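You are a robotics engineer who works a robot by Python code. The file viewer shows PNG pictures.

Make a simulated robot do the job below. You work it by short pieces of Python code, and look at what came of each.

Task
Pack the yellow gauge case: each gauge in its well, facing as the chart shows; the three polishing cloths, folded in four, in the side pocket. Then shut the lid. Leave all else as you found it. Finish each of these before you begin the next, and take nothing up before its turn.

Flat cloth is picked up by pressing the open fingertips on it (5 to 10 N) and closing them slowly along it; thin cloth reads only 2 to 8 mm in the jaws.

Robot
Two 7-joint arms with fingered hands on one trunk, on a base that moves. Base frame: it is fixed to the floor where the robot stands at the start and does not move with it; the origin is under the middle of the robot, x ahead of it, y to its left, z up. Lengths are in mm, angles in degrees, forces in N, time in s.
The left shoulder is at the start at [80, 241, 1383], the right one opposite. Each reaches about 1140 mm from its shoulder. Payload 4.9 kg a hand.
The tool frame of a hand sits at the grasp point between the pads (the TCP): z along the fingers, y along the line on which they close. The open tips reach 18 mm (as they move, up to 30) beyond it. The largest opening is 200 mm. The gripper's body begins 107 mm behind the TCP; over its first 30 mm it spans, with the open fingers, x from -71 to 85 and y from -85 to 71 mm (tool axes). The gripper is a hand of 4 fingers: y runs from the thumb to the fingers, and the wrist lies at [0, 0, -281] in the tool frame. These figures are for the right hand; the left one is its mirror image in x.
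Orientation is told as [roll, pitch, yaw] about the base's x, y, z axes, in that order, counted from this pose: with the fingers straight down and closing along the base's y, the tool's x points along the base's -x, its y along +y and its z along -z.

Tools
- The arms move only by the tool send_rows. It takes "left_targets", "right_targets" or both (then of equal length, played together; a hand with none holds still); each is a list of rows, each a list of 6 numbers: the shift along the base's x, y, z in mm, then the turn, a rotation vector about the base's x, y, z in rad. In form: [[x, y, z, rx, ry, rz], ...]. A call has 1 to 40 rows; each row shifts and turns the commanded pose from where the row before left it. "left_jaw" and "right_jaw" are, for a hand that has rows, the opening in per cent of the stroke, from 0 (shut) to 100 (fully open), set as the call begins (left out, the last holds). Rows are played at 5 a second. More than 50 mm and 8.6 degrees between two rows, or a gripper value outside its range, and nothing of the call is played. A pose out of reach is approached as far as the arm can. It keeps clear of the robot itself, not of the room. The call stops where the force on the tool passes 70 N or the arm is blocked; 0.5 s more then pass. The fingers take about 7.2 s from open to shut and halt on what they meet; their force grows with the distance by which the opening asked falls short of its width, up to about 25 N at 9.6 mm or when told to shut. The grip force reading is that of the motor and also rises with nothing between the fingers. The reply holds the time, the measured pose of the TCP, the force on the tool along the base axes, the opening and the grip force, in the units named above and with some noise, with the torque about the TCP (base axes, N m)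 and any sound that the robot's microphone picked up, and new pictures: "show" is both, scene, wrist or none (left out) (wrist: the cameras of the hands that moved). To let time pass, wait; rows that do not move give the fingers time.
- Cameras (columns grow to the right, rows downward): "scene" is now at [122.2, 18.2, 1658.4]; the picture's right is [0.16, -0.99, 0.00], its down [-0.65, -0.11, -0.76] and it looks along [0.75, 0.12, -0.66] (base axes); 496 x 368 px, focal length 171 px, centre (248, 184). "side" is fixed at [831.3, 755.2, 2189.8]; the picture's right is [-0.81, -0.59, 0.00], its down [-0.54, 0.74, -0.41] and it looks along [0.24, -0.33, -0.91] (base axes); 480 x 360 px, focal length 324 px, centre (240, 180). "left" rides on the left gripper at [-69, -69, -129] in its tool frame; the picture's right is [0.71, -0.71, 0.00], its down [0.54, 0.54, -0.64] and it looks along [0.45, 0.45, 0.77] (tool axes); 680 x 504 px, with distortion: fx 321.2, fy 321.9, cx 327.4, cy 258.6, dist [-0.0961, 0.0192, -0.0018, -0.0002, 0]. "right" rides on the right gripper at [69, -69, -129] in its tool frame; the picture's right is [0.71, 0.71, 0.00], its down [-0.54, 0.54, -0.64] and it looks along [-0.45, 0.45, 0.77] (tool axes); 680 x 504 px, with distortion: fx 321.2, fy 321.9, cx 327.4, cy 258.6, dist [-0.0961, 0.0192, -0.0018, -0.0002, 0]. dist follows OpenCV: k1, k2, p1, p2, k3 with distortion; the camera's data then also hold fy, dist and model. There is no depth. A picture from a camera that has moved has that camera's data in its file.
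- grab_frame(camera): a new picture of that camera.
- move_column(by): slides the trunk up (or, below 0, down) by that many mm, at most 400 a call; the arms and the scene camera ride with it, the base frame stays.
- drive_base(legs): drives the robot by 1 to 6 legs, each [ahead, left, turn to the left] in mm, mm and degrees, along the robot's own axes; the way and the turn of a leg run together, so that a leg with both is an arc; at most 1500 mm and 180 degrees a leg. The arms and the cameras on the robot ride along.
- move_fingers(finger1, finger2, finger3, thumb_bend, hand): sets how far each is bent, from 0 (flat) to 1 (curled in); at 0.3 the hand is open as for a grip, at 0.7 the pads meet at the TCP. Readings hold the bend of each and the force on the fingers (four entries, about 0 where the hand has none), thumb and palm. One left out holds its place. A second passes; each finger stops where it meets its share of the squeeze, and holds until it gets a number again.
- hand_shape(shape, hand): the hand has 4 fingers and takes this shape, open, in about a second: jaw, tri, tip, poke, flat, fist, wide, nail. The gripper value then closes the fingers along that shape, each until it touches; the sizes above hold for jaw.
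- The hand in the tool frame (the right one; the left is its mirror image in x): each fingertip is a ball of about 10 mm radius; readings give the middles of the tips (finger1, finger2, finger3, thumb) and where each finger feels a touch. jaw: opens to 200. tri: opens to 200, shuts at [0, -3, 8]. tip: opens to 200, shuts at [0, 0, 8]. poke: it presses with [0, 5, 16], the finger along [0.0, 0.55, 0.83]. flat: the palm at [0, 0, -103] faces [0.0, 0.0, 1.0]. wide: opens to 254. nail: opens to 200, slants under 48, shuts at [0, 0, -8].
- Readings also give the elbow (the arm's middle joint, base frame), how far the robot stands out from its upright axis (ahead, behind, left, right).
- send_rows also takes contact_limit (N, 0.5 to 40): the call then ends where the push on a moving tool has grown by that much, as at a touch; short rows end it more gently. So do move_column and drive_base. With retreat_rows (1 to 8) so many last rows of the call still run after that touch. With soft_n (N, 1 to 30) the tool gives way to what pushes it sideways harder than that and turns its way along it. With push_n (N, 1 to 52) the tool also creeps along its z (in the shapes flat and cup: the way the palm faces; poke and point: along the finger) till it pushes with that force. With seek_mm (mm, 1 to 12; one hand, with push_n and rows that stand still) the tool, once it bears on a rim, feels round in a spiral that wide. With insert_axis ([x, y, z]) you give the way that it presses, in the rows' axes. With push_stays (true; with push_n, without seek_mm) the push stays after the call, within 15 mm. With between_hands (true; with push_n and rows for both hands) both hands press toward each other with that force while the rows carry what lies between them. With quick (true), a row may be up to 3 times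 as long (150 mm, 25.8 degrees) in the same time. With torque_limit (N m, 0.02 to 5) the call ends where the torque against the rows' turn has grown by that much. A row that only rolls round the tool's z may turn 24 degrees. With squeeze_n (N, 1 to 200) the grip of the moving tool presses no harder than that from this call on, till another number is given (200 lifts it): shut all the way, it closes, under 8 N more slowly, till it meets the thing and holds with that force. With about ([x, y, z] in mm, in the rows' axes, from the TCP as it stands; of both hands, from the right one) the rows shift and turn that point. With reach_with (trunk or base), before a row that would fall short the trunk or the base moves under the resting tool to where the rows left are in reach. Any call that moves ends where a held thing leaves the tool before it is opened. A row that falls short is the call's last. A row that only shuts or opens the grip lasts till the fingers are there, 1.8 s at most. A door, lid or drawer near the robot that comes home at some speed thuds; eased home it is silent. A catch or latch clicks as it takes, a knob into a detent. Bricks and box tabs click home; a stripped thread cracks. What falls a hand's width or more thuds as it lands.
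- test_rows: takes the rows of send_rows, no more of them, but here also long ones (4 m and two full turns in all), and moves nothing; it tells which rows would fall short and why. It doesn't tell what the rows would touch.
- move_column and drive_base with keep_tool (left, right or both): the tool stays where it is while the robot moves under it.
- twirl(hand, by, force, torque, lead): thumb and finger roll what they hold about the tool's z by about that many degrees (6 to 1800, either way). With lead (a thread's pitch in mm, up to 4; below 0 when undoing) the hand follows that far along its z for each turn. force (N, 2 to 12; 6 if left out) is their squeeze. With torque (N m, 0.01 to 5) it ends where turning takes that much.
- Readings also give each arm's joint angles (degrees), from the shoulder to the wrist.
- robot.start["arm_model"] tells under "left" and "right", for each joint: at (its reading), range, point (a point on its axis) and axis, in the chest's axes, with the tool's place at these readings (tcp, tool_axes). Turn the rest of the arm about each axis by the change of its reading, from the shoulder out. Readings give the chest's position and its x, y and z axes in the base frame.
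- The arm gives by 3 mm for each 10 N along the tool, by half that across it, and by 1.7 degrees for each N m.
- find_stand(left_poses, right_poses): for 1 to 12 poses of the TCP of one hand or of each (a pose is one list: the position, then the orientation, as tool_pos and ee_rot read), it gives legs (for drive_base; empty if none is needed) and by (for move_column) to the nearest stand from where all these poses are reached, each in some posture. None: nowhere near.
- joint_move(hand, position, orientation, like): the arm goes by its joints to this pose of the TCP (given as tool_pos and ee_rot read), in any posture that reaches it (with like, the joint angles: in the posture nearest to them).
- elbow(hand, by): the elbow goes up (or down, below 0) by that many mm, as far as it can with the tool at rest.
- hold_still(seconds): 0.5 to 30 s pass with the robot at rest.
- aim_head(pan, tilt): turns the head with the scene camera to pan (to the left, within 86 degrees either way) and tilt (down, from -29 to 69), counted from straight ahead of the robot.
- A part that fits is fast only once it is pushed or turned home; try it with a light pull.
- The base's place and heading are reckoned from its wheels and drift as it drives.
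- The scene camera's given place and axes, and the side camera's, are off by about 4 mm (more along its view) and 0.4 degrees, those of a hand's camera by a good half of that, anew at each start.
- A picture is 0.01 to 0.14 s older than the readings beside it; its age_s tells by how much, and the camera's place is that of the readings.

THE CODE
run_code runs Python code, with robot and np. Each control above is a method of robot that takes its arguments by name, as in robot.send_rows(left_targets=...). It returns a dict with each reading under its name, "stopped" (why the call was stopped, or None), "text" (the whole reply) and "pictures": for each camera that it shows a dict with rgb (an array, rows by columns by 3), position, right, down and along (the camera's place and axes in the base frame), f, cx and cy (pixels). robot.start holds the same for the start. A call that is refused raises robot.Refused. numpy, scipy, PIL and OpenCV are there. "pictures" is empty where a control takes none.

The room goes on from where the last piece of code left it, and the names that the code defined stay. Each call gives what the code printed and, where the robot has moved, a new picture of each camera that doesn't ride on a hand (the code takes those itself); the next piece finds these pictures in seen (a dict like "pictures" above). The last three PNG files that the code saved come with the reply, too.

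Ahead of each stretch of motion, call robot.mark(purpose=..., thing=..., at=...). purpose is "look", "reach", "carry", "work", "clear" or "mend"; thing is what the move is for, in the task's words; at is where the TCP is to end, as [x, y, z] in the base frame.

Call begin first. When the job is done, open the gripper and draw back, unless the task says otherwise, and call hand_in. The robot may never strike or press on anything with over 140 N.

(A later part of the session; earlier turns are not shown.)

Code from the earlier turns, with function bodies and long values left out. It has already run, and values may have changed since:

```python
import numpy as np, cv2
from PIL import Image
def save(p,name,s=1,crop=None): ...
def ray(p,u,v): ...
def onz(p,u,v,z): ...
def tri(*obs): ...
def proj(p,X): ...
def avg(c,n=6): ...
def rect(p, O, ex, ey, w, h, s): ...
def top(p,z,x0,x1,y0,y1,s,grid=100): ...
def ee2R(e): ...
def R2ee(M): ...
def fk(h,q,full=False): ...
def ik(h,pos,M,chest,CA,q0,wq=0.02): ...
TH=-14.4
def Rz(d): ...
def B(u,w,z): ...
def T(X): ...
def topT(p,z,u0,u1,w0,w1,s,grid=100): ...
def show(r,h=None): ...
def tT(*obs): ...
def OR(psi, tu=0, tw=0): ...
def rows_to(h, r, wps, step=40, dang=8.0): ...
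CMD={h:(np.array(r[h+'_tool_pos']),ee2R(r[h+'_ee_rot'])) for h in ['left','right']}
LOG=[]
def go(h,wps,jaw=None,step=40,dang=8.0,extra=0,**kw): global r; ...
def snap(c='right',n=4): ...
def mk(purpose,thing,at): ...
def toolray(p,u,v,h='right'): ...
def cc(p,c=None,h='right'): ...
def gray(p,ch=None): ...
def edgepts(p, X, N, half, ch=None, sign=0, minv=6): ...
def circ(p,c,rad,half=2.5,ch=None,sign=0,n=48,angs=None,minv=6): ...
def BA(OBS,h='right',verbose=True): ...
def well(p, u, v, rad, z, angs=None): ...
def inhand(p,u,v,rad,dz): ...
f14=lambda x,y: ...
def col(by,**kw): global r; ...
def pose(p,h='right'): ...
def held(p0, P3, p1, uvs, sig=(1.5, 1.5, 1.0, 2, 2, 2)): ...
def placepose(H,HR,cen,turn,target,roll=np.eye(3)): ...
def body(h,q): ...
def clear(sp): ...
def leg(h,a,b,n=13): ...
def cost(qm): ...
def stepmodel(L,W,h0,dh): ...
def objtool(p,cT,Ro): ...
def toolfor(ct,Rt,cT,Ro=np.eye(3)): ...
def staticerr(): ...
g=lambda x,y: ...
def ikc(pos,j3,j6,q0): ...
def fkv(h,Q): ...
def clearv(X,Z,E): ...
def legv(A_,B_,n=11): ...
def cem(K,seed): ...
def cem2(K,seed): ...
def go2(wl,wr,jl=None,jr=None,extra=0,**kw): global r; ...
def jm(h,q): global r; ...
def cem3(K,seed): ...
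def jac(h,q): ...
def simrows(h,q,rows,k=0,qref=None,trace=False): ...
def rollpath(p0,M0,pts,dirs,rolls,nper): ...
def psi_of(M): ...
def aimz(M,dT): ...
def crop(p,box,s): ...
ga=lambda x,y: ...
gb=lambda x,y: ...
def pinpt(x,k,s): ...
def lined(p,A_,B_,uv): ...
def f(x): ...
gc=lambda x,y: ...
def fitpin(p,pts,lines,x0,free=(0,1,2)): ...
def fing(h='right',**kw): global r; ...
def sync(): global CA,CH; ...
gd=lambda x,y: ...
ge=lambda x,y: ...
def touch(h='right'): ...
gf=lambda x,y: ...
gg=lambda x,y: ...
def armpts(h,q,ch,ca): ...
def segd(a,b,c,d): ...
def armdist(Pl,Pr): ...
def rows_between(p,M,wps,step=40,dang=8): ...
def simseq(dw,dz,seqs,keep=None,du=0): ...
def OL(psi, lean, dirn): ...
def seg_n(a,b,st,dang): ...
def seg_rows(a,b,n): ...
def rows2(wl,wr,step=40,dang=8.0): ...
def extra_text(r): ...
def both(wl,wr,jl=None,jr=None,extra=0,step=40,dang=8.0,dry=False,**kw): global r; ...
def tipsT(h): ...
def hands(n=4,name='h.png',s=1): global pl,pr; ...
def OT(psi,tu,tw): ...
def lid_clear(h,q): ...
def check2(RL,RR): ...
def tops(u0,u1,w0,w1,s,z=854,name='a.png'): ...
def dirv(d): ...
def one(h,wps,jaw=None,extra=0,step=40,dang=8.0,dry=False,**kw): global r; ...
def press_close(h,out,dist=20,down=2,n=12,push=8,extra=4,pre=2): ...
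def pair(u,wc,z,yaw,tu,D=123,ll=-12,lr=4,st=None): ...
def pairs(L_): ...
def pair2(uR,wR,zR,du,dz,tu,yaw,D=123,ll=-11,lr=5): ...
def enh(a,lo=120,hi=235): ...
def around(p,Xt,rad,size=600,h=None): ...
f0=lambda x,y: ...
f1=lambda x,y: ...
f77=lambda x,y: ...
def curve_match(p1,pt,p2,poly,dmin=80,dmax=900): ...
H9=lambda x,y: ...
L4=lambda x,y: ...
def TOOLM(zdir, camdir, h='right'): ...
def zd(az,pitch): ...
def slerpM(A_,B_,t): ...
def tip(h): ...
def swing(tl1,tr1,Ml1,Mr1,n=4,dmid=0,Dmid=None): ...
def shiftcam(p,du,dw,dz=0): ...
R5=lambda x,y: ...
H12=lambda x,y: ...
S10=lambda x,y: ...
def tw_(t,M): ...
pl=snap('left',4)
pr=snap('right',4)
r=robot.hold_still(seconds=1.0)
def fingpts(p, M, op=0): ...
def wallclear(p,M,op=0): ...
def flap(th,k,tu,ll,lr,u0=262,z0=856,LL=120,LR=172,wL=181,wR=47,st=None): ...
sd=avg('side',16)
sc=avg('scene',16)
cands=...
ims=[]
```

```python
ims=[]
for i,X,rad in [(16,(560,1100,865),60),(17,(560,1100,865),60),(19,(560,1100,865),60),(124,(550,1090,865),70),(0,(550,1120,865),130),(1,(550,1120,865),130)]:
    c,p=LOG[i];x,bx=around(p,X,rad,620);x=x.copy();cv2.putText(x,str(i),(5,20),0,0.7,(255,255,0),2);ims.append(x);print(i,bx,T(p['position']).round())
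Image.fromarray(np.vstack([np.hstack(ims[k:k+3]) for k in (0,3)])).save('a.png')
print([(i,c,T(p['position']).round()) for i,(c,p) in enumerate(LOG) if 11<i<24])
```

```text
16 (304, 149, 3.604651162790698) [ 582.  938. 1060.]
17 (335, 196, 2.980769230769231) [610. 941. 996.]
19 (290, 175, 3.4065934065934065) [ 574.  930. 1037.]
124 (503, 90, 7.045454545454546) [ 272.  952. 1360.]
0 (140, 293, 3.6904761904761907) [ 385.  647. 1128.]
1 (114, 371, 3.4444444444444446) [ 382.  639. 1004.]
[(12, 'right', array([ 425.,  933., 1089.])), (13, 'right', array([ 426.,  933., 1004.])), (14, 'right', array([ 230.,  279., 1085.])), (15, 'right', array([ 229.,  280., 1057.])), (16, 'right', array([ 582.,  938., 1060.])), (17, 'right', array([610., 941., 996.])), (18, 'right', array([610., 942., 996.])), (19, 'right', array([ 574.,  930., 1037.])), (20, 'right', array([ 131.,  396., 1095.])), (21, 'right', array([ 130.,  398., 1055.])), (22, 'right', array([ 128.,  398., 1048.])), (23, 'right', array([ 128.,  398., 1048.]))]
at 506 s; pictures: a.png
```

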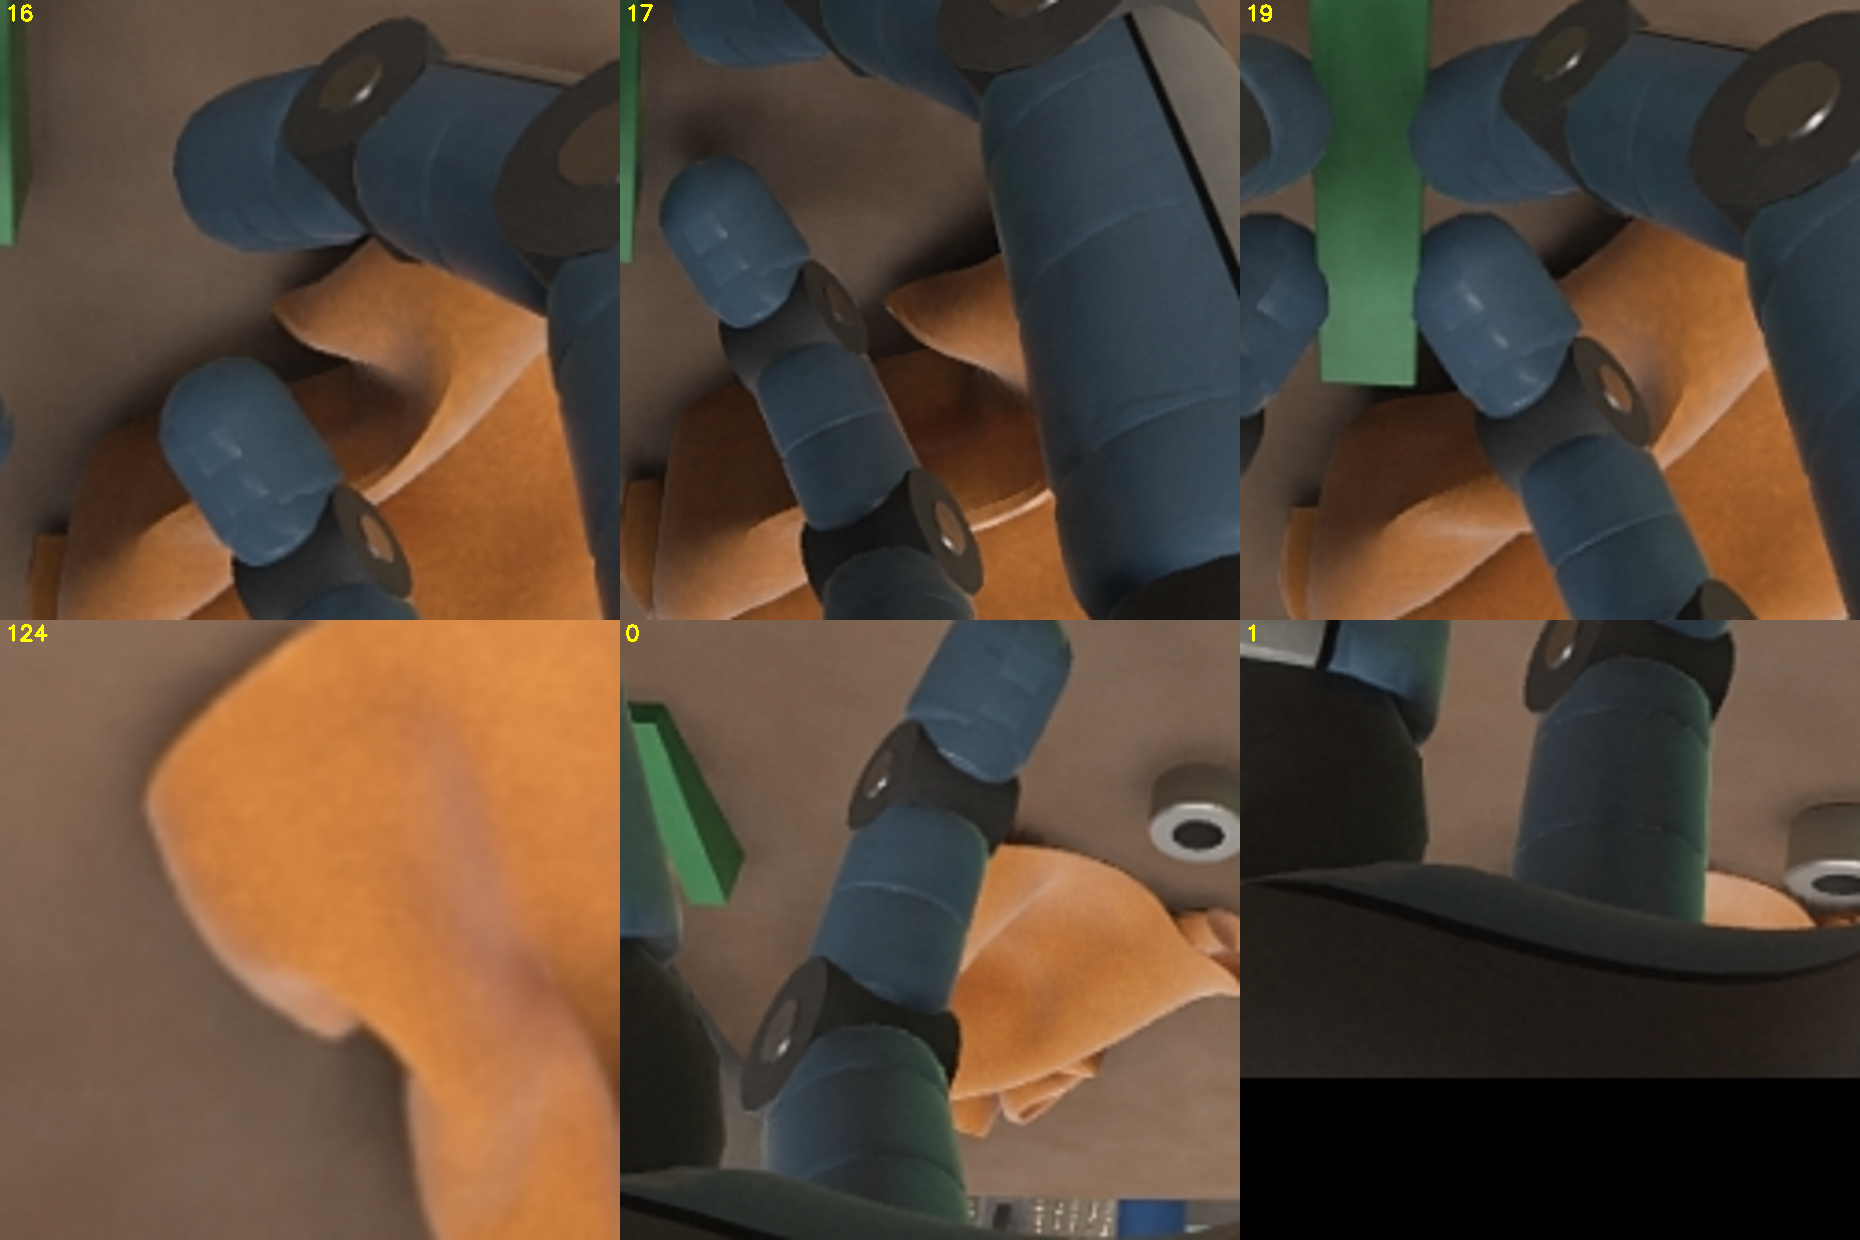

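```python
def LC(i):
    c,p=LOG[i];return cc(p,h=c)
def px(i,X,rad,x,y,size=620):
    _,(x0,y0,s)=around(LOG[i][1],X,rad,size);return (LC(i),x0+x/s,y0+y/s)
print('Btip',tT(px(16,(560,1100,865),60,275,305),px(17,(560,1100,865),60,268,300),px(124,(550,1090,865),70,335,418)))
print('Btip',tT(px(16,(560,1100,865),60,275,305),px(17,(560,1100,865),60,268,300)))
print('A',tT(px(124,(450,1130,865),90,474,109),px(162,(440,1130,865),70,377,145),px(12,(440,1130,865),70,455,317)))
print('loop1',tT(px(124,(450,1130,865),90,243,215),px(162,(440,1130,865),70,195,268),px(12,(440,1130,865),70,365,230),px(32,(430,1130,865),60,193,205)))
print('loop2',tT(px(124,(450,1130,865),90,597,199),px(162,(440,1130,865),70,524,210),px(12,(440,1130,865),70,415,423)))
for i in (12,16,17,31,124):
    rr=LOG[i][1]['r'];print(i,T(rr['chest position']).round(),rr['robot x, y, heading'],rr['stands out'])
```

```text
Btip (array([ 570.2, 1101.9,  863.4]), [2.0, 1.8, 3.7])
Btip (array([ 568.8, 1102.5,  860.5]), [0.2, 0.2])
A (array([ 406.3, 1135.4,  860.5]), [3.0, 2.4, 2.9])
loop1 (array([ 430.6, 1105.7,  860.7]), [3.6, 2.0, 3.7, 1.3])
loop2 (array([ 416.5, 1164. ,  870.6]), [2.8, 2.7, 3.0])
12 [-253.  923. 1382.] [483.4, 959.1, -15.4] [840.0, 300.0, 670.0, 340.0]
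16 [-253.  922. 1251.] [483.3, 959.1, -15.4] [920.0, 300.0, 670.0, 350.0]
17 [-253.  922. 1251.] [483.4, 959.1, -15.4] [950.0, 300.0, 670.0, 350.0]
31 [-253.  923. 1384.] [483.4, 959.1, -15.4] [770.0, 300.0, 750.0, 330.0]
124 [-400.  604. 1384.] [261.9, 692.9, -14.4] [850.0, 300.0, 670.0, 420.0]
at 506 s; pictures: none, as the robot has not moved
```

```python
print(np.degrees(TH) if abs(TH)<2 else TH, r['robot x, y, heading'])
MLb=OR(-101.5,0,0);MRa=OR(-45,0,0)
wl=[(B(150,560,1075),OR(-128,0,0)),(B(260,700,1075),OR(-116,0,0)),(B(420,762,1060),MLb)]
wr=[(B(110,330,1070),MRa),(B(125,480,1070),MRa),(B(140,615,1060),MRa)]
both(wl,wr,step=45,dry=True)
```

```text
-14.4 [261.9, 692.9, -14.4]
rows 15 min d 190 end L [ 29.  88. -93.  71.  89. -87.  32.] R [ 25.  93. -98. 115.  90. -81.  45.] J4 range 71.0 112.0 115.0 131.0
lid L [154, 150, 145, 141, 136, 136, 146, 140, 143, 155, 173, 176, 185, 200, 217]
lid R [168, 168, 167, 167, 166, 166, 166, 162, 159, 155, 151, 150, 154, 163, 176]
['every row is in reach']
at 506 s; pictures: scene, side
```

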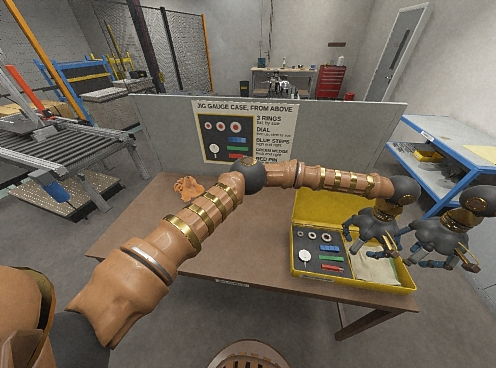

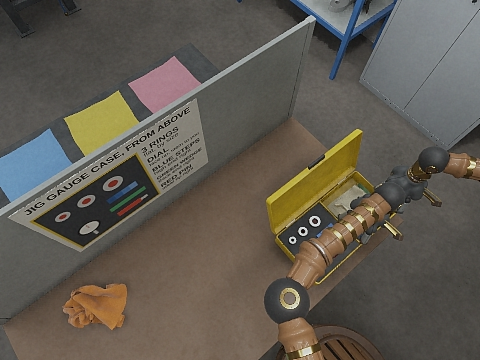

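```python
mk('reach','orange polishing cloth',B(530,1052,1060))
both(wl,wr,jl=40,jr=38,step=45)
r=robot.drive_base(legs=[[110,290,0]]);print(r['stopped'],r['robot x, y, heading']);show(r)
sync();CH=np.array(r['chest position']);CA=np.array(r['chest axes']);print(T(CH))
hands(6,'h.png');Lc=cc(pl,h='left');Rc=cc(pr);tops(370,690,980,1320,2.2,z=862)
```

```text
t 510.7 stopped None
left T [ 420.6  763.  1058.6] rot [-0.1, 0.2, -116.1] F [-0.1, 0.3, 0.3] open 81.3 grip 0.0 q [28.3, 87.9, -92.1, 71.7, 88.3, -87.4, 32.0]
right T [ 139.7  613.4 1057.6] rot [0.1, 0.2, -59.4] F [0.3, 1.2, 0.8] open 75.7 grip 0.2 q [25.4, 93.9, -98.2, 116.0, 89.7, -80.6, 45.1]
   left ff [0.0, 0.0, 0.0, 0.0, 0.1, 0.0] tips [[-49.4, 0.1, 8.0], [0.4, 49.8, 8.4], [48.8, 0.6, 7.2], [-0.4, -49.4, 7.6]]
   right ff [0.1, 0.1, 0.0, 0.1, 0.0, 0.1] tips [[48.1, 0.3, 7.4], [0.1, 48.0, 8.1], [-47.7, 0.4, 8.2], [0.1, -48.1, 8.4]]
None [442.9, 940.8, -14.8]
t 512.7 stopped None
left T [ 535.4 1054.5 1057.9] rot [-0.1, 0.0, -116.3] F [-0.3, -0.5, -0.5] open 81.3 grip 0.1 q [28.3, 88.0, -92.0, 72.0, 88.3, -87.4, 32.3]
right T [ 254.   905.6 1057.2] rot [-0.1, 0.1, -59.6] F [1.6, -0.4, -0.8] open 75.7 grip 0.0 q [25.6, 94.0, -98.2, 116.3, 89.7, -80.6, 45.2]
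[-284.50785314  898.98917207 1382.        ]
at 513 s; pictures: scene, side, h.png, a.png
```

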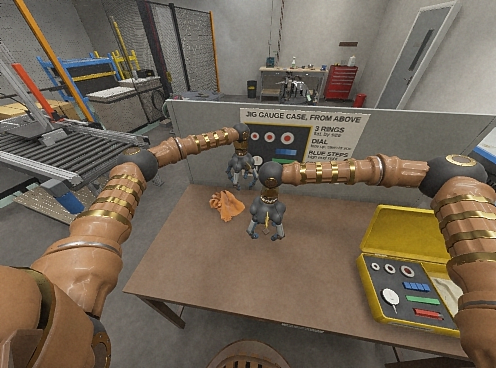

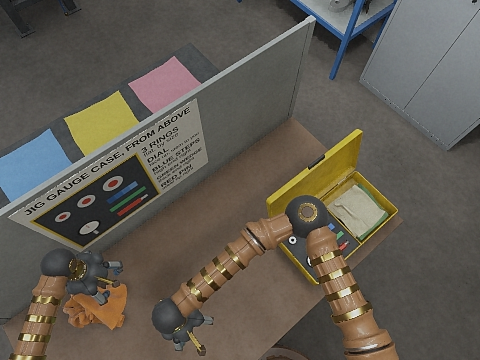

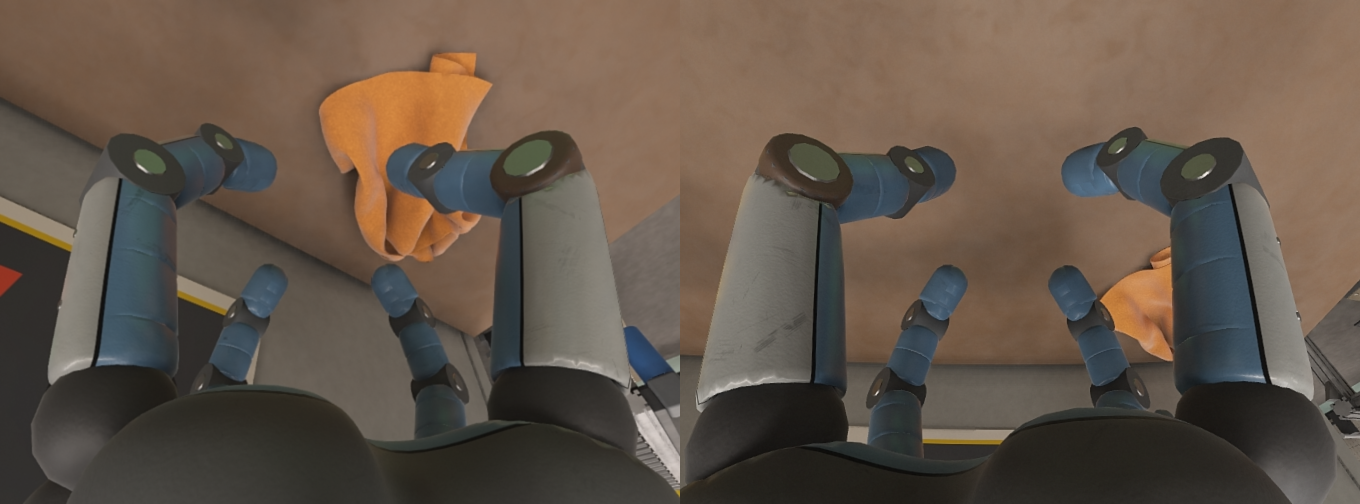

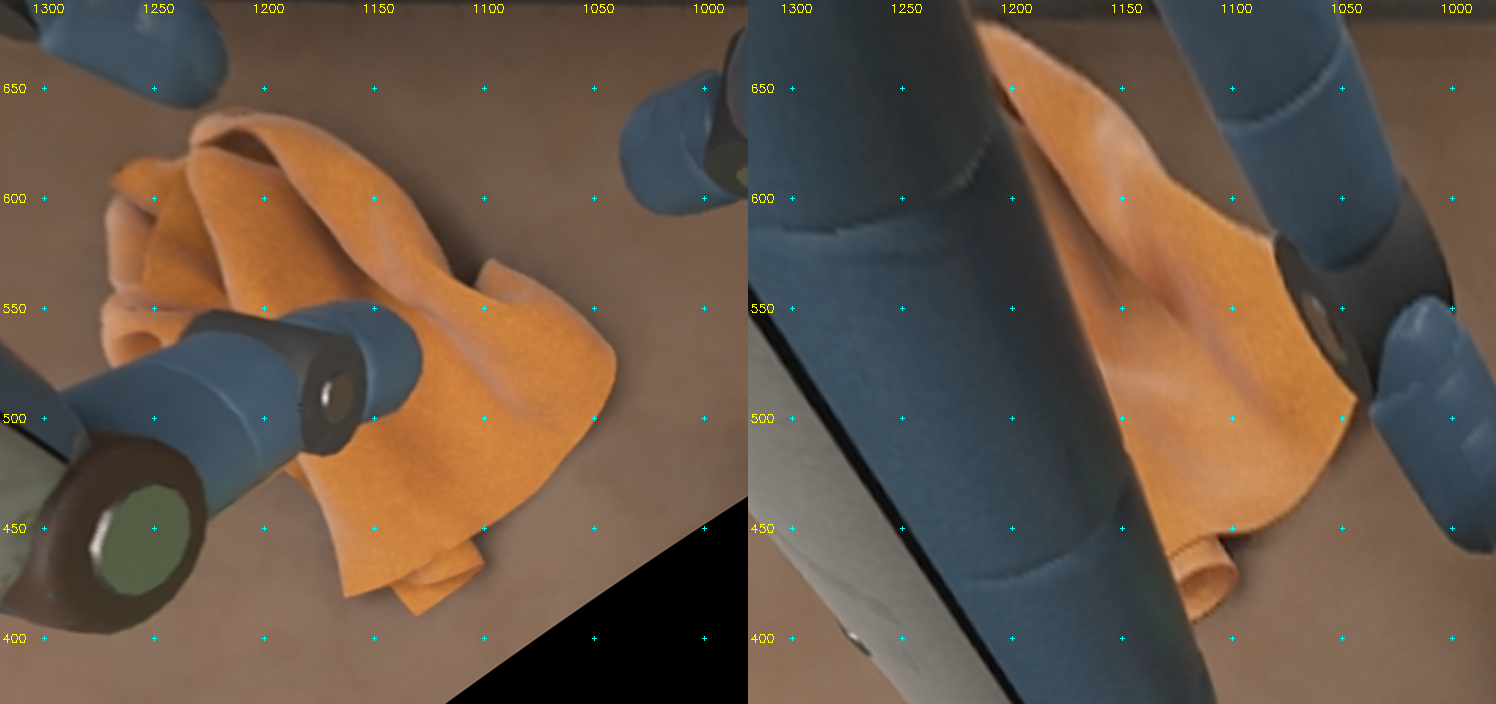

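```python
pl=snap('left',16);Lc=cc(pl,h='left')
x,_=around(pl,(545,1085,862),55,800)
y=np.array(Image.fromarray(LOG[16][1]['rgb'][205:275,360:430]).resize((800,800),Image.BICUBIC))
z=np.array(Image.fromarray(LOG[17][1]['rgb'][270:340,405:475]).resize((800,800),Image.BICUBIC))
Image.fromarray(enh(np.hstack([x,y,z]),30,230)).save('a.png')
```

```text
at 513 s; pictures: none, as the robot has not moved
```

View /workdir/runs/start0/a.png

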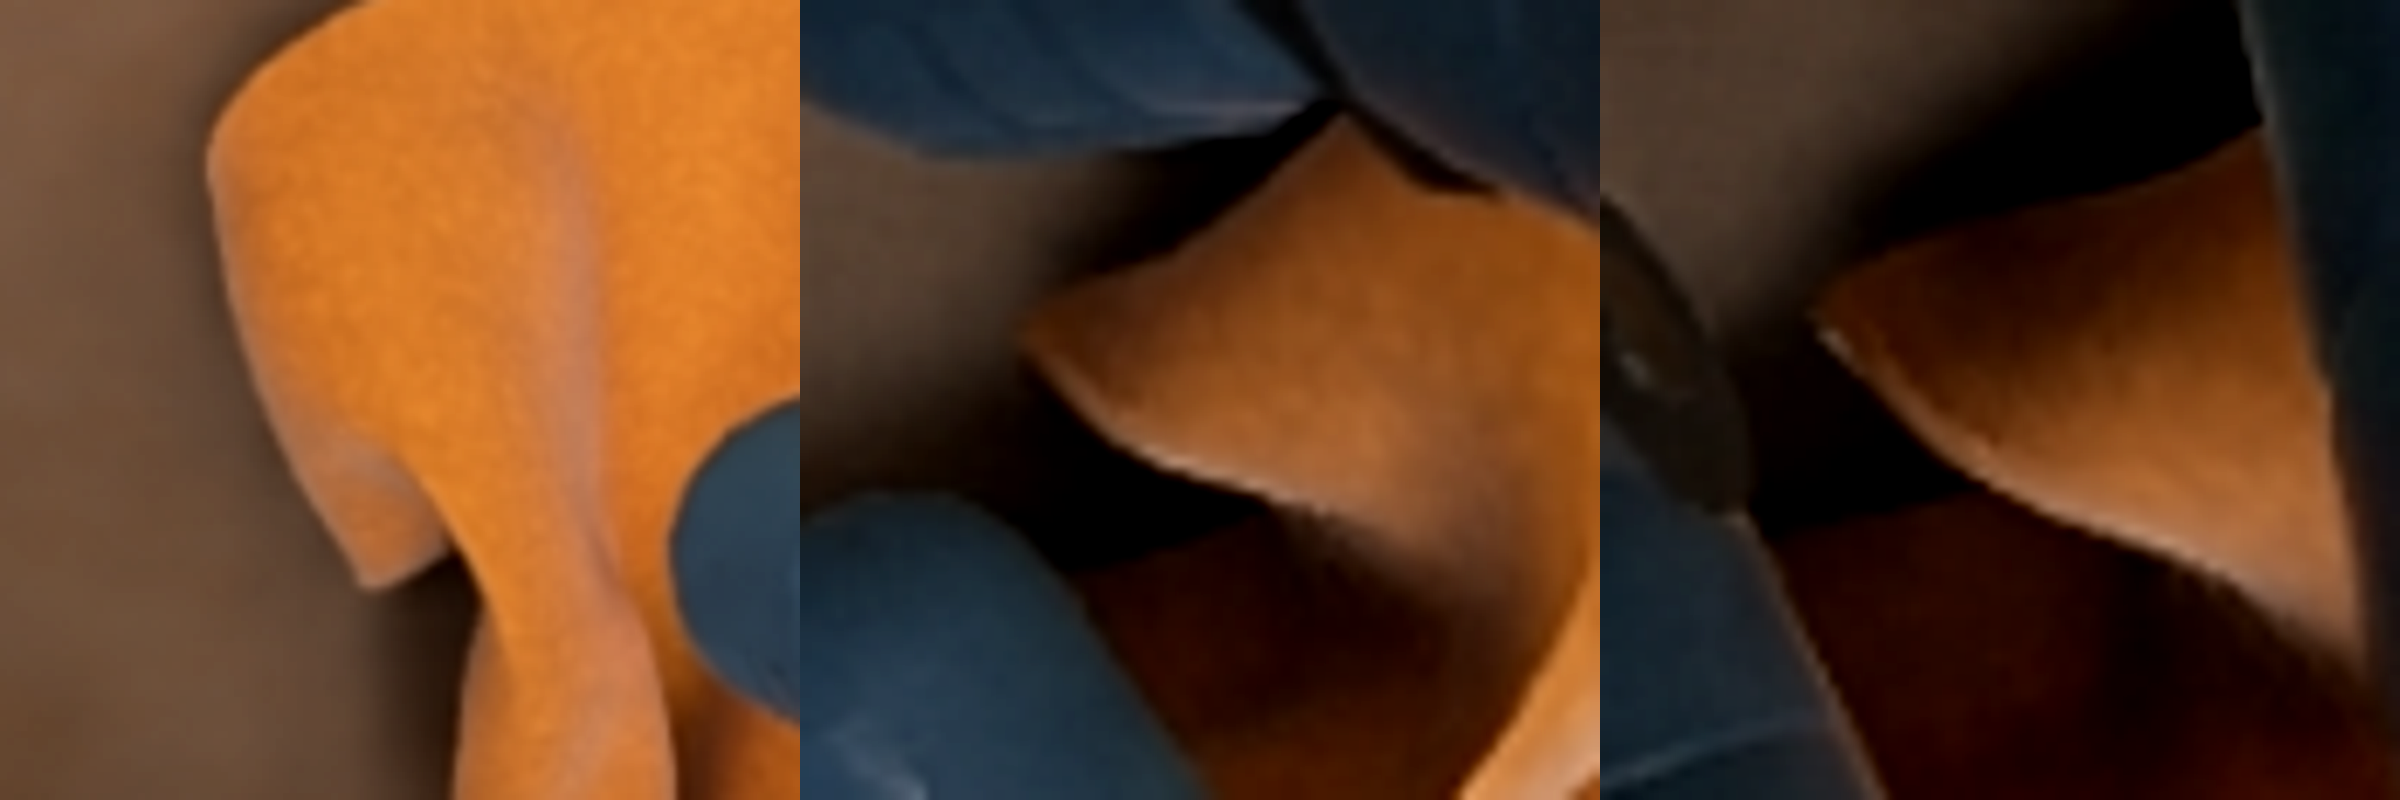

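```python
pr=snap('right',16);Rc=cc(pr)
a=crop(pl,(305,35,505,185),5);b=crop(pr,(400,230,520,370),6)
Image.fromarray(a).save('a.png');Image.fromarray(b).save('b.png')
print(T(Lc['position']),T(Rc['position']))
```

```text
[ 454.18467966 1000.37991122 1186.8       ] [ 156.45236801  905.59119264 1185.87952991]
at 513 s; pictures: a.png, b.png
```

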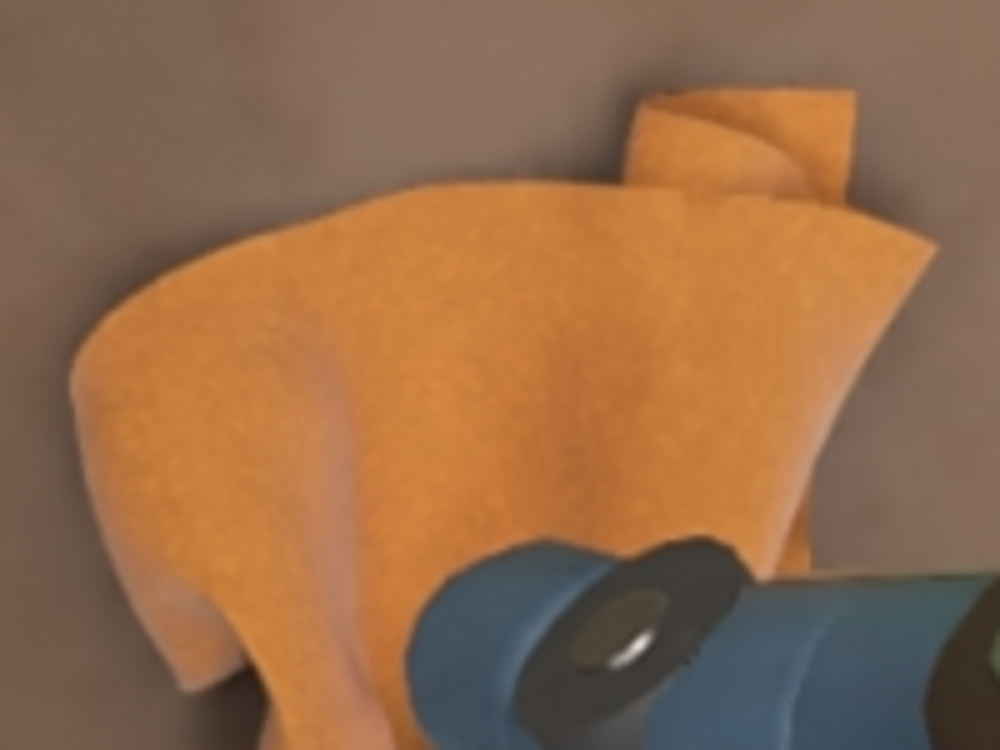

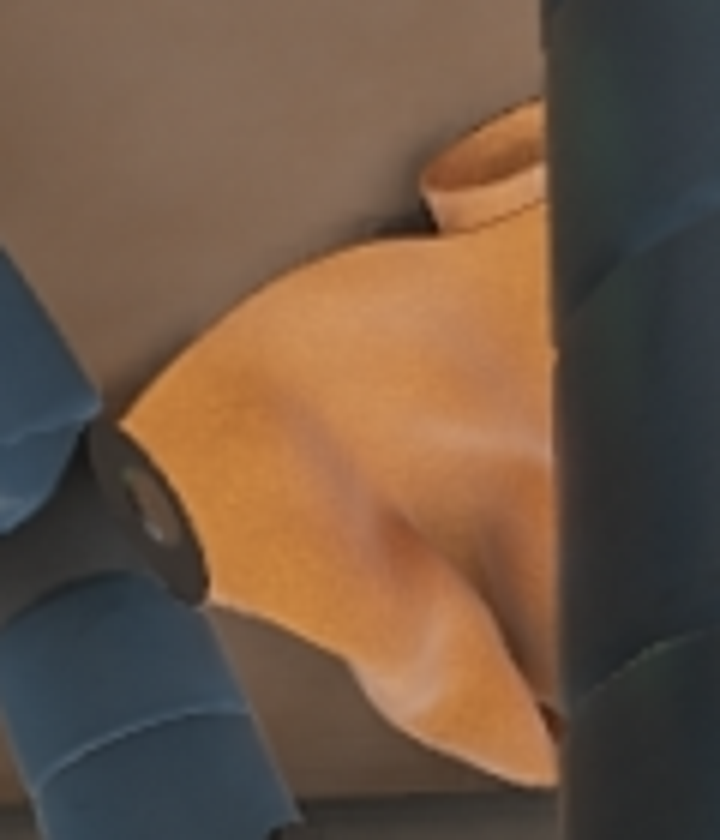

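```python
Lp=lambda x,y:(305+x/5,35+y/5);Rp=lambda x,y:(400+x/6,230+y/6)
polyR=[Rp(*q) for q in [(548,200),(490,220),(440,236),(385,238),(330,252),(270,285),(200,340),(122,420)]]
for q in [(700,192),(620,185),(520,181),(420,187),(340,208),(250,238),(180,268),(120,305),(85,340)]:
    print(q,curve_match(Lc,Lp(*q),Rc,polyR))
print('loop1',tT((Lc,*Lp(640,102)),(Rc,*Rp(421,185))))
for q in [(856,91),(938,246),(72,380),(188,692),(640,102)]:
    print(q,[T(onz(Lc,*Lp(*q),z)).round() for z in (854,862,872)])
polyR2=[Rp(*q) for q in [(421,185),(450,192),(500,182),(545,162)]]
for q in [(680,113),(740,128),(790,160)]:print(q,curve_match(Lc,Lp(*q),Rc,polyR2))
polyR3=[Rp(*q) for q in [(210,603),(270,618),(345,660),(380,710),(430,748),(500,780),(550,787)]]
for q in [(215,600),(245,660),(262,730)]:print(q,curve_match(Lc,Lp(*q),Rc,polyR3))
```

```text
(700, 192) (array([ 438., 1118.,  865.]), np.float64(0.0))
(620, 185) (array([ 446., 1106.,  863.]), np.float64(0.1))
(520, 181) (array([ 456., 1093.,  855.]), np.float64(0.1))
(420, 187) (array([ 467., 1078.,  854.]), np.float64(0.1))
(340, 208) (array([ 479., 1068.,  854.]), np.float64(0.1))
(250, 238) (array([ 492., 1056.,  857.]), np.float64(0.1))
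(180, 268) (array([ 503., 1048.,  860.]), np.float64(0.1))
(120, 305) (array([ 515., 1043.,  856.]), np.float64(2.6))
(85, 340) (array([ 526., 1042.,  847.]), np.float64(5.8))
loop1 (array([ 433.8, 1100.2,  859.6]), [0.4, 0.4])
(856, 91) [array([ 409., 1134.,  854.]), array([ 410., 1131.,  862.]), array([ 411., 1127.,  872.])]
(938, 246) [array([ 418., 1167.,  854.]), array([ 419., 1163.,  862.]), array([ 420., 1158.,  872.])]
(72, 380) [array([ 533., 1043.,  854.]), array([ 531., 1042.,  862.]), array([ 528., 1040.,  872.])]
(188, 692) [array([ 575., 1100.,  854.]), array([ 572., 1098.,  862.]), array([ 569., 1095.,  872.])]
(640, 102) [array([ 433., 1102.,  854.]), array([ 434., 1100.,  862.]), array([ 434., 1097.,  872.])]
(680, 113) (array([ 431., 1106.,  865.]), np.float64(0.1))
(740, 128) (array([ 427., 1117.,  865.]), np.float64(0.1))
(790, 160) (array([ 425., 1129.,  863.]), np.float64(2.8))
(215, 600) (array([ 541., 1080.,  899.]), np.float64(0.1))
(245, 660) (array([ 547., 1091.,  901.]), np.float64(0.1))
(262, 730) (array([ 557., 1103.,  900.]), np.float64(0.1))
at 513 s; pictures: none, as the robot has not moved
```

```python
MLb=OL(-117.5,3,-72.5)
mk('reach','orange polishing cloth',B(562,1039,873))
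wl=[(B(558,1040,960),MLb,30),(B(562,1038,905),MLb,18)]
wr=[(B(275,980,1035),OR(-45,0,0)),(B(290,1030,1020),OR(-45,0,0))]
both(wl,wr,dry=True)
both(wl,wr,jr=50,extra=1)
hands(6,'h.png');Lc=cc(pl,h='left');Rc=cc(pr);tops(400,660,980,1220,2.6,z=858);print(tipsT('left'))
```

```text
rows 8 min d 161 end L [ 23.  77. -96.  59.  83. -76.  10.] R [   9.   90. -100.   98.   88.  -80.   44.] J4 range 59.0 71.0 98.0 114.0
lid L [518, 518, 518, 519, 520, 521, 522, 524]
lid R [225, 221, 219, 218, 219, 221, 223, 226]
['every row is in reach']
t 515.6 stopped None
left T [ 560.9 1037.   905.3] rot [2.1, -1.9, -131.8] F [0.1, -0.5, -0.8] open 81.3 grip 0.0 q [23.1, 77.3, -96.0, 58.9, 83.4, -75.8, 10.0]
right T [ 288.  1027.3 1020.6] rot [0.1, 0.1, -59.6] F [1.8, -0.6, 1.0] open 99.4 grip 0.0 q [9.0, 90.2, -99.9, 98.3, 88.4, -80.0, 44.2]
   left ff [0.0, 0.1, 0.0, 0.0, 0.0, 0.1] tips [[-49.4, 0.1, 8.0], [0.4, 49.8, 8.4], [48.8, 0.6, 7.2], [-0.4, -49.4, 7.6]]
   right ff [0.0, 0.1, 0.1, 0.0, 0.0, 0.1] tips [[60.3, -0.3, 7.8], [0.4, 60.1, 7.5], [-60.3, 0.0, 7.5], [-0.4, -59.1, 8.1]]
[[ 538.4  992.7  899. ]
 [ 605.5 1014.1  898.7]
 [ 584.  1079.7  896.5]
 [ 517.  1058.9  895.9]]
at 516 s; pictures: scene, side, h.png, a.png
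```

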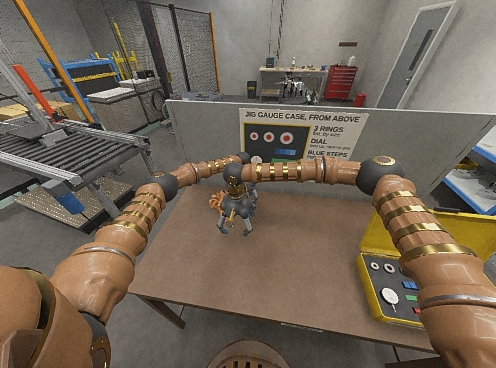

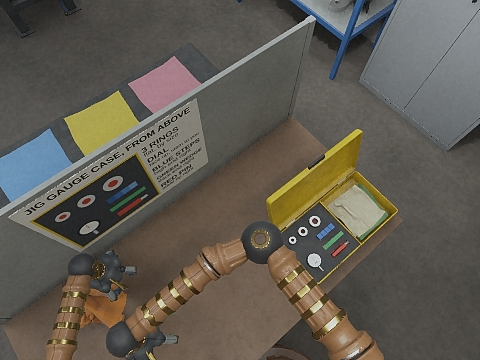

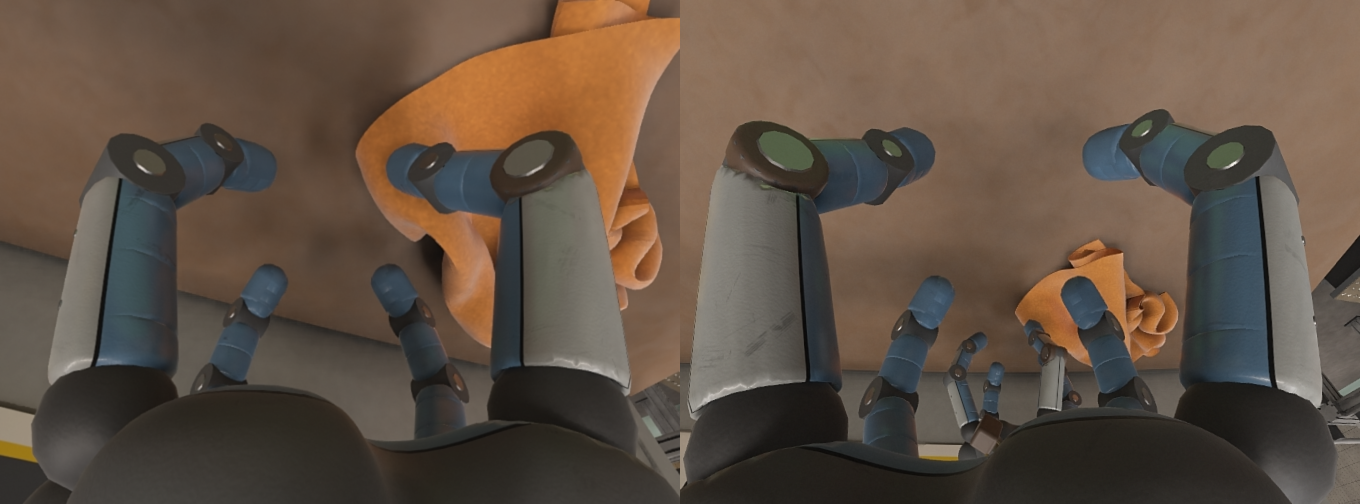

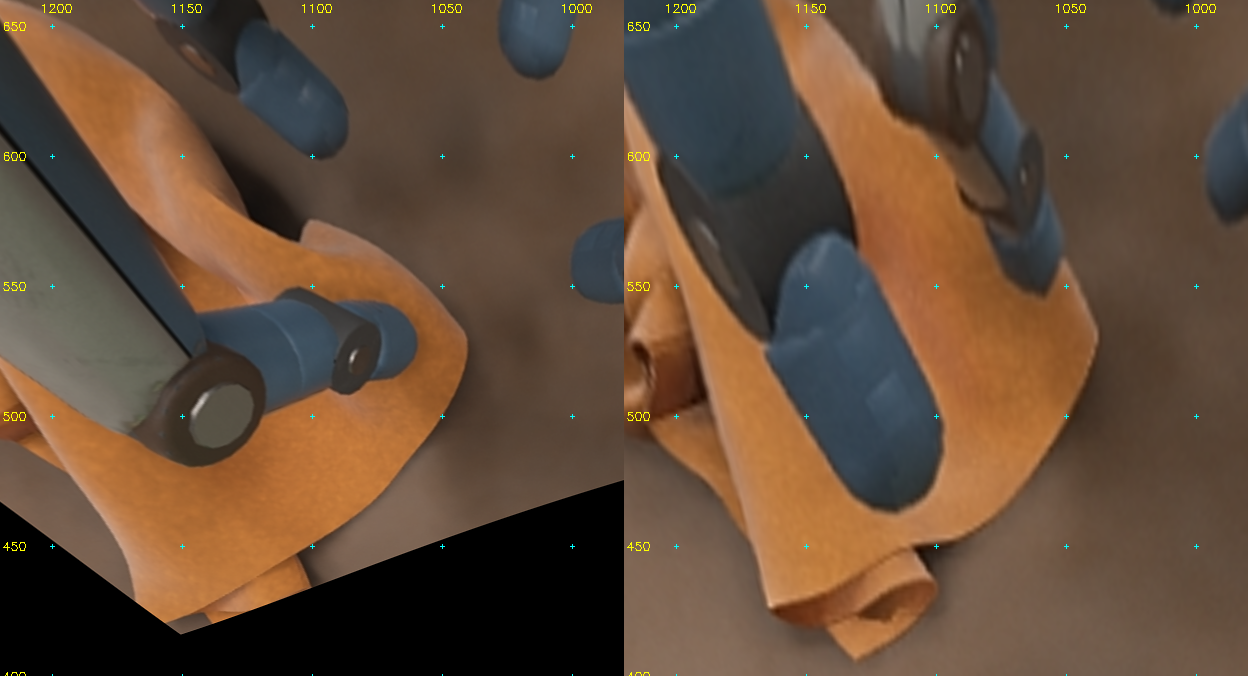

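```python
mk('work','orange polishing cloth',B(553,1066,872))
one('left',[(B(561,1040,873),MLb,12)])
one('left',[CMD['left']],extra=1,push_n=8)
p,M=CMD['left'];n=14
one('left',[(p+dirv(107.5)*26+[0,0,-2],M,np.hypot(26,2)/n+1e-3)],jaw=0,extra=4,push_n=8)
print(tipsT('left'))
hands(4,'h.png')
```

```text
t 517.3 stopped None
left T [ 560.4 1038.7  874. ] rot [2.1, -1.9, -131.8] F [0.2, -0.2, 0.0] open 81.3 grip 0.0 q [22.3, 74.9, -96.1, 56.4, 81.9, -74.1, 8.7]
   ff [0.0, 0.1, 0.0, 0.0, 0.0, 0.0] tips [[-49.4, 0.1, 8.0], [0.4, 49.8, 8.4], [48.8, 0.6, 7.2], [-0.4, -49.4, 7.6]] []
t 518.0 stopped None
left T [ 560.3 1038.   871.2] rot [1.9, -1.8, -131.8] F [0.0, 0.6, 8.4] open 81.4 grip 0.1 q [21.7, 74.7, -96.0, 55.5, 81.8, -74.2, 8.4]
   ff [0.0, 0.1, 1.2, 0.0, 0.0, 0.1] tips [[-49.4, 0.1, 8.0], [0.4, 49.8, 8.4], [48.8, 0.6, 7.2], [-0.4, -49.4, 7.6]] []
t 521.8 stopped None
left T [ 553.  1061.5  872.1] rot [2.3, -2.1, -131.9] F [0.3, -2.2, 7.6] open 5.3 grip 24.7 q [25.4, 74.3, -95.9, 59.0, 80.9, -74.3, 8.2]
   ff [0.1, 0.0, 0.0, 0.0, 0.0, 0.0] tips [[-5.9, -1.2, 10.9], [2.6, 13.7, 9.0], [16.8, 0.2, 7.8], [0.1, -14.0, 7.0]] []
[[ 549.4 1056.2  861.4]
 [ 566.5 1057.   863.6]
 [ 561.1 1075.9  863.7]
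 [ 540.8 1067.6  864.5]]
at 522 s; pictures: scene, side, h.png
```

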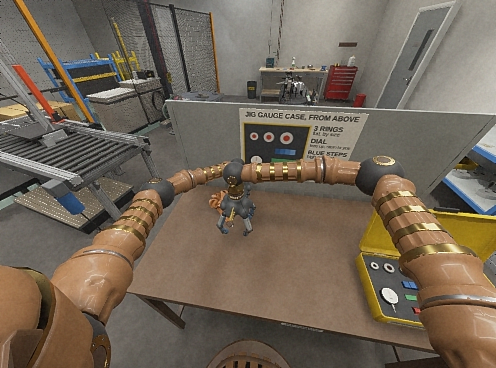

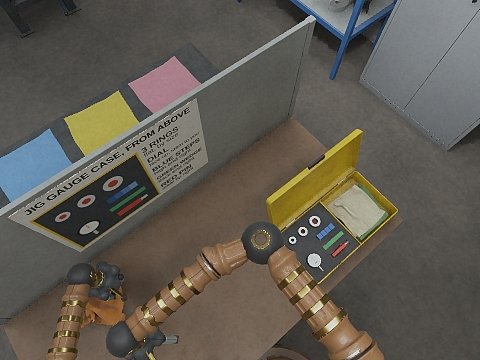

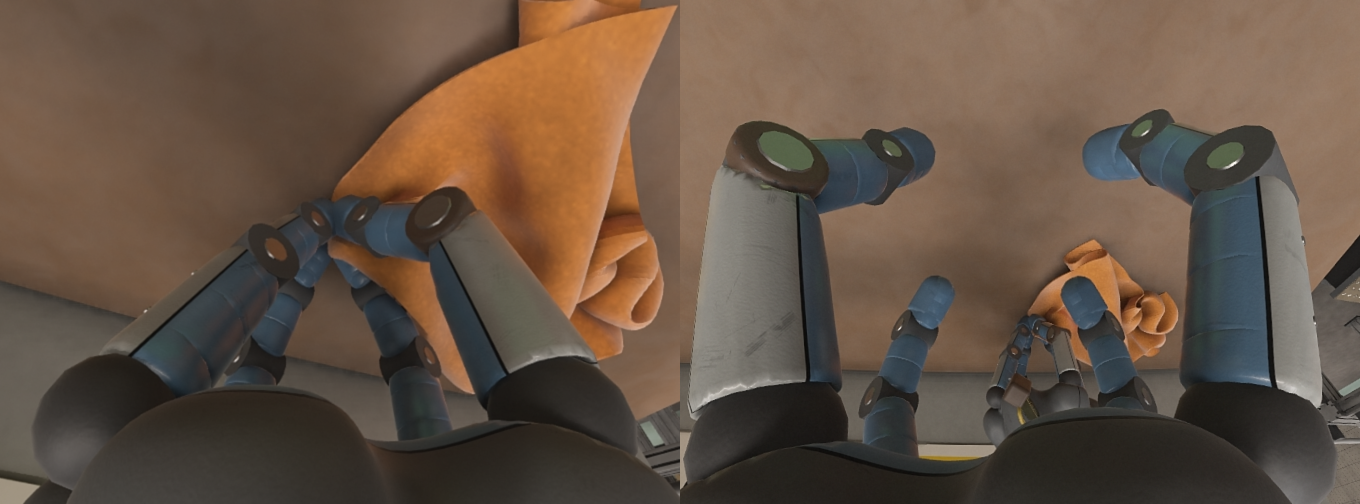

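```python
mk('carry','orange polishing cloth',B(585,1030,1012))
ML=OR(-117.5,0,0)
w_=[(B(553,1060,900),MLb,9),(B(570,1045,965),ML,20),(B(585,1030,1012),ML,20)]
one('left',w_,dry=True)
one('left',w_,extra=2)
hands(6,'h.png');Lc=cc(pl,h='left');Rc=cc(pr);tops(340,660,980,1320,2.0,z=856)
```

```text
rows 11 min d 155 end L [ 19.  84. -92.  55.  86. -85.   9.] R [   9.   90. -100.   98.   88.  -80.   44.] J4 range 55.0 62.0 98.0 98.0
lid L [553, 552, 550, 548, 542, 536, 530, 525, 521, 518, 515]
lid R [227, 227, 227, 227, 227, 227, 227, 227, 227, 227, 227]
['every row is in reach']
t 524.7 stopped None
left T [ 584.2 1031.9 1009.5] rot [0.0, 0.1, -131.8] F [-0.3, 1.1, -0.7] open 5.3 grip 25.4 q [19.7, 84.0, -91.8, 55.5, 85.8, -84.9, 9.1]
   ff [0.0, 0.1, 0.0, 0.0, 0.0, 0.0] tips [[-5.9, -1.2, 10.9], [2.6, 13.7, 9.0], [16.8, 0.2, 7.8], [0.1, -14.0, 7.0]] []
at 525 s; pictures: scene, side, h.png, a.png
```

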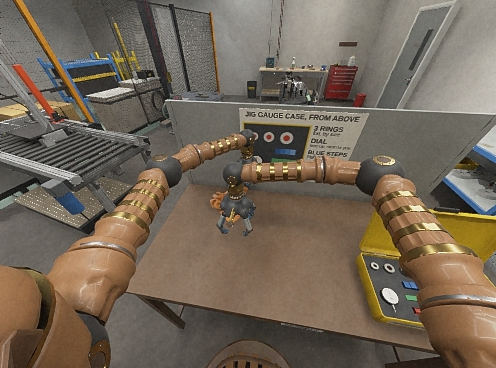

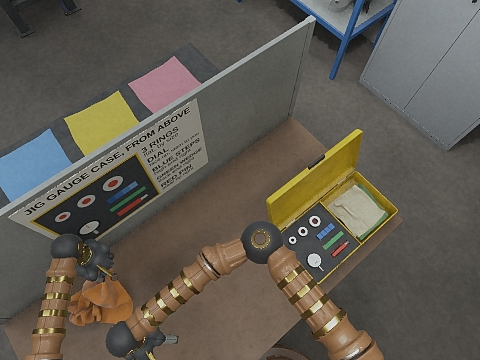

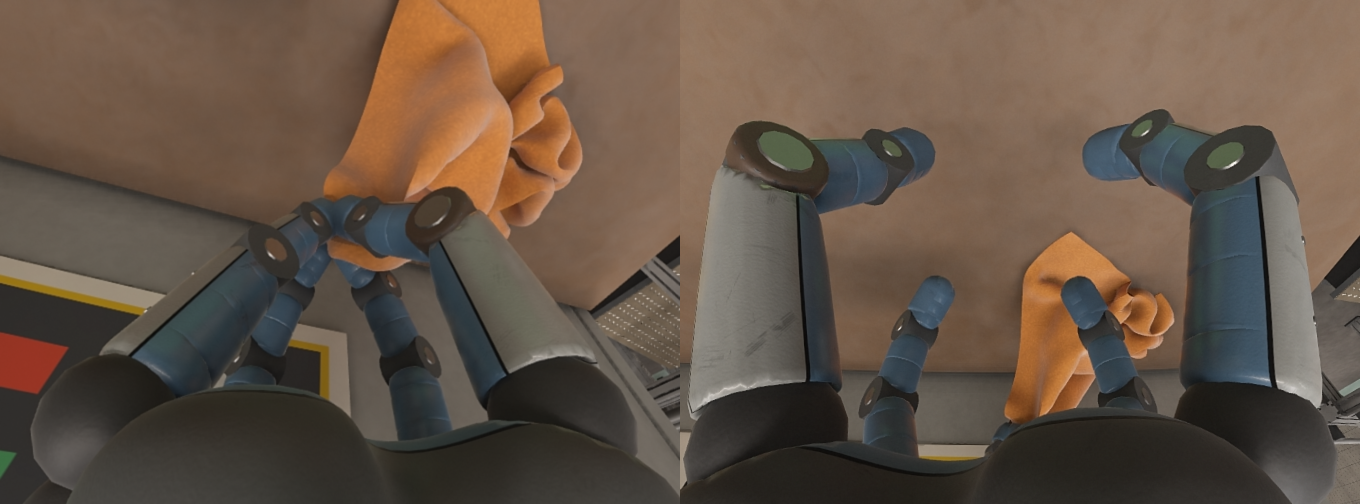

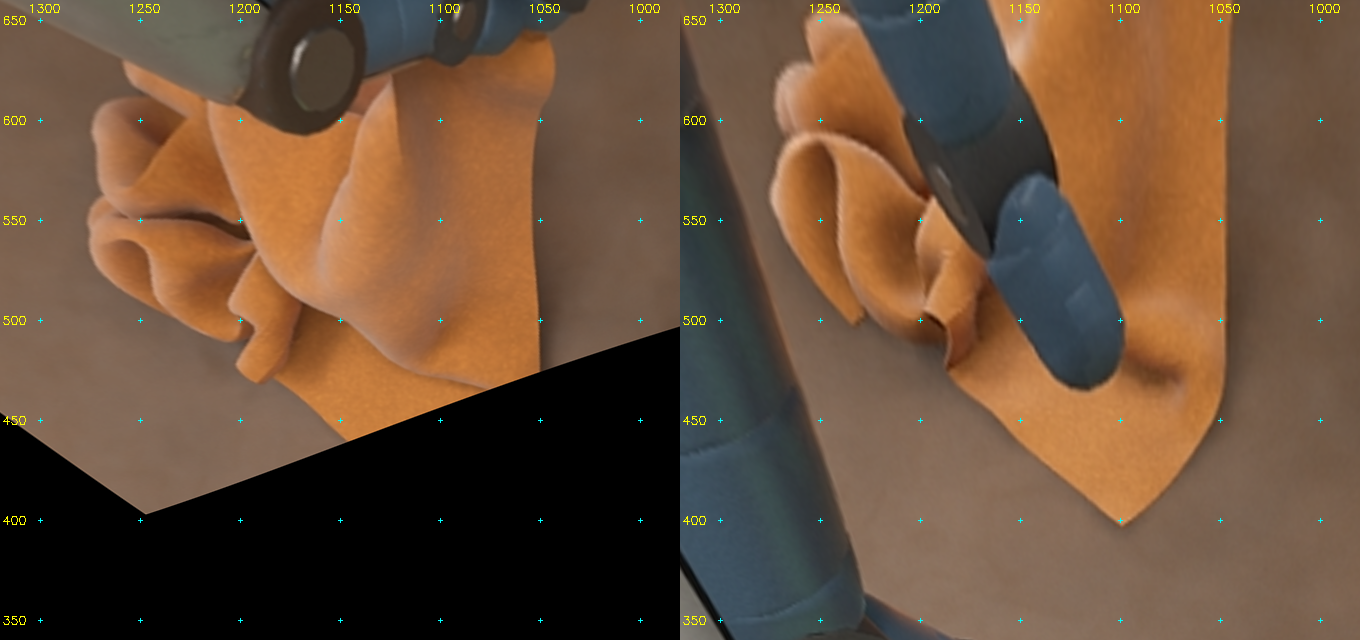

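```python
MRa=OL(-85,3,138)
w_=[(B(335,1085,945),OR(-65,0,0),28),(B(395,1138,905),OL(-83,2,138),24),(B(412,1150,886),MRa,14)]
one('right',w_,dry=True)
```

```text
rows 11 min d 115 end L [ 20.  84. -92.  56.  86. -85.   9.] R [-15.  78. -99.  47.  90. -74.  57.] J4 range 55.0 56.0 47.0 94.0
lid L [515, 515, 515, 515, 515, 515, 515, 515, 515, 515, 515]
lid R [226, 228, 231, 238, 247, 259, 274, 293, 300, 308, 318]
['every row is in reach']
at 525 s; pictures: scene, side
```

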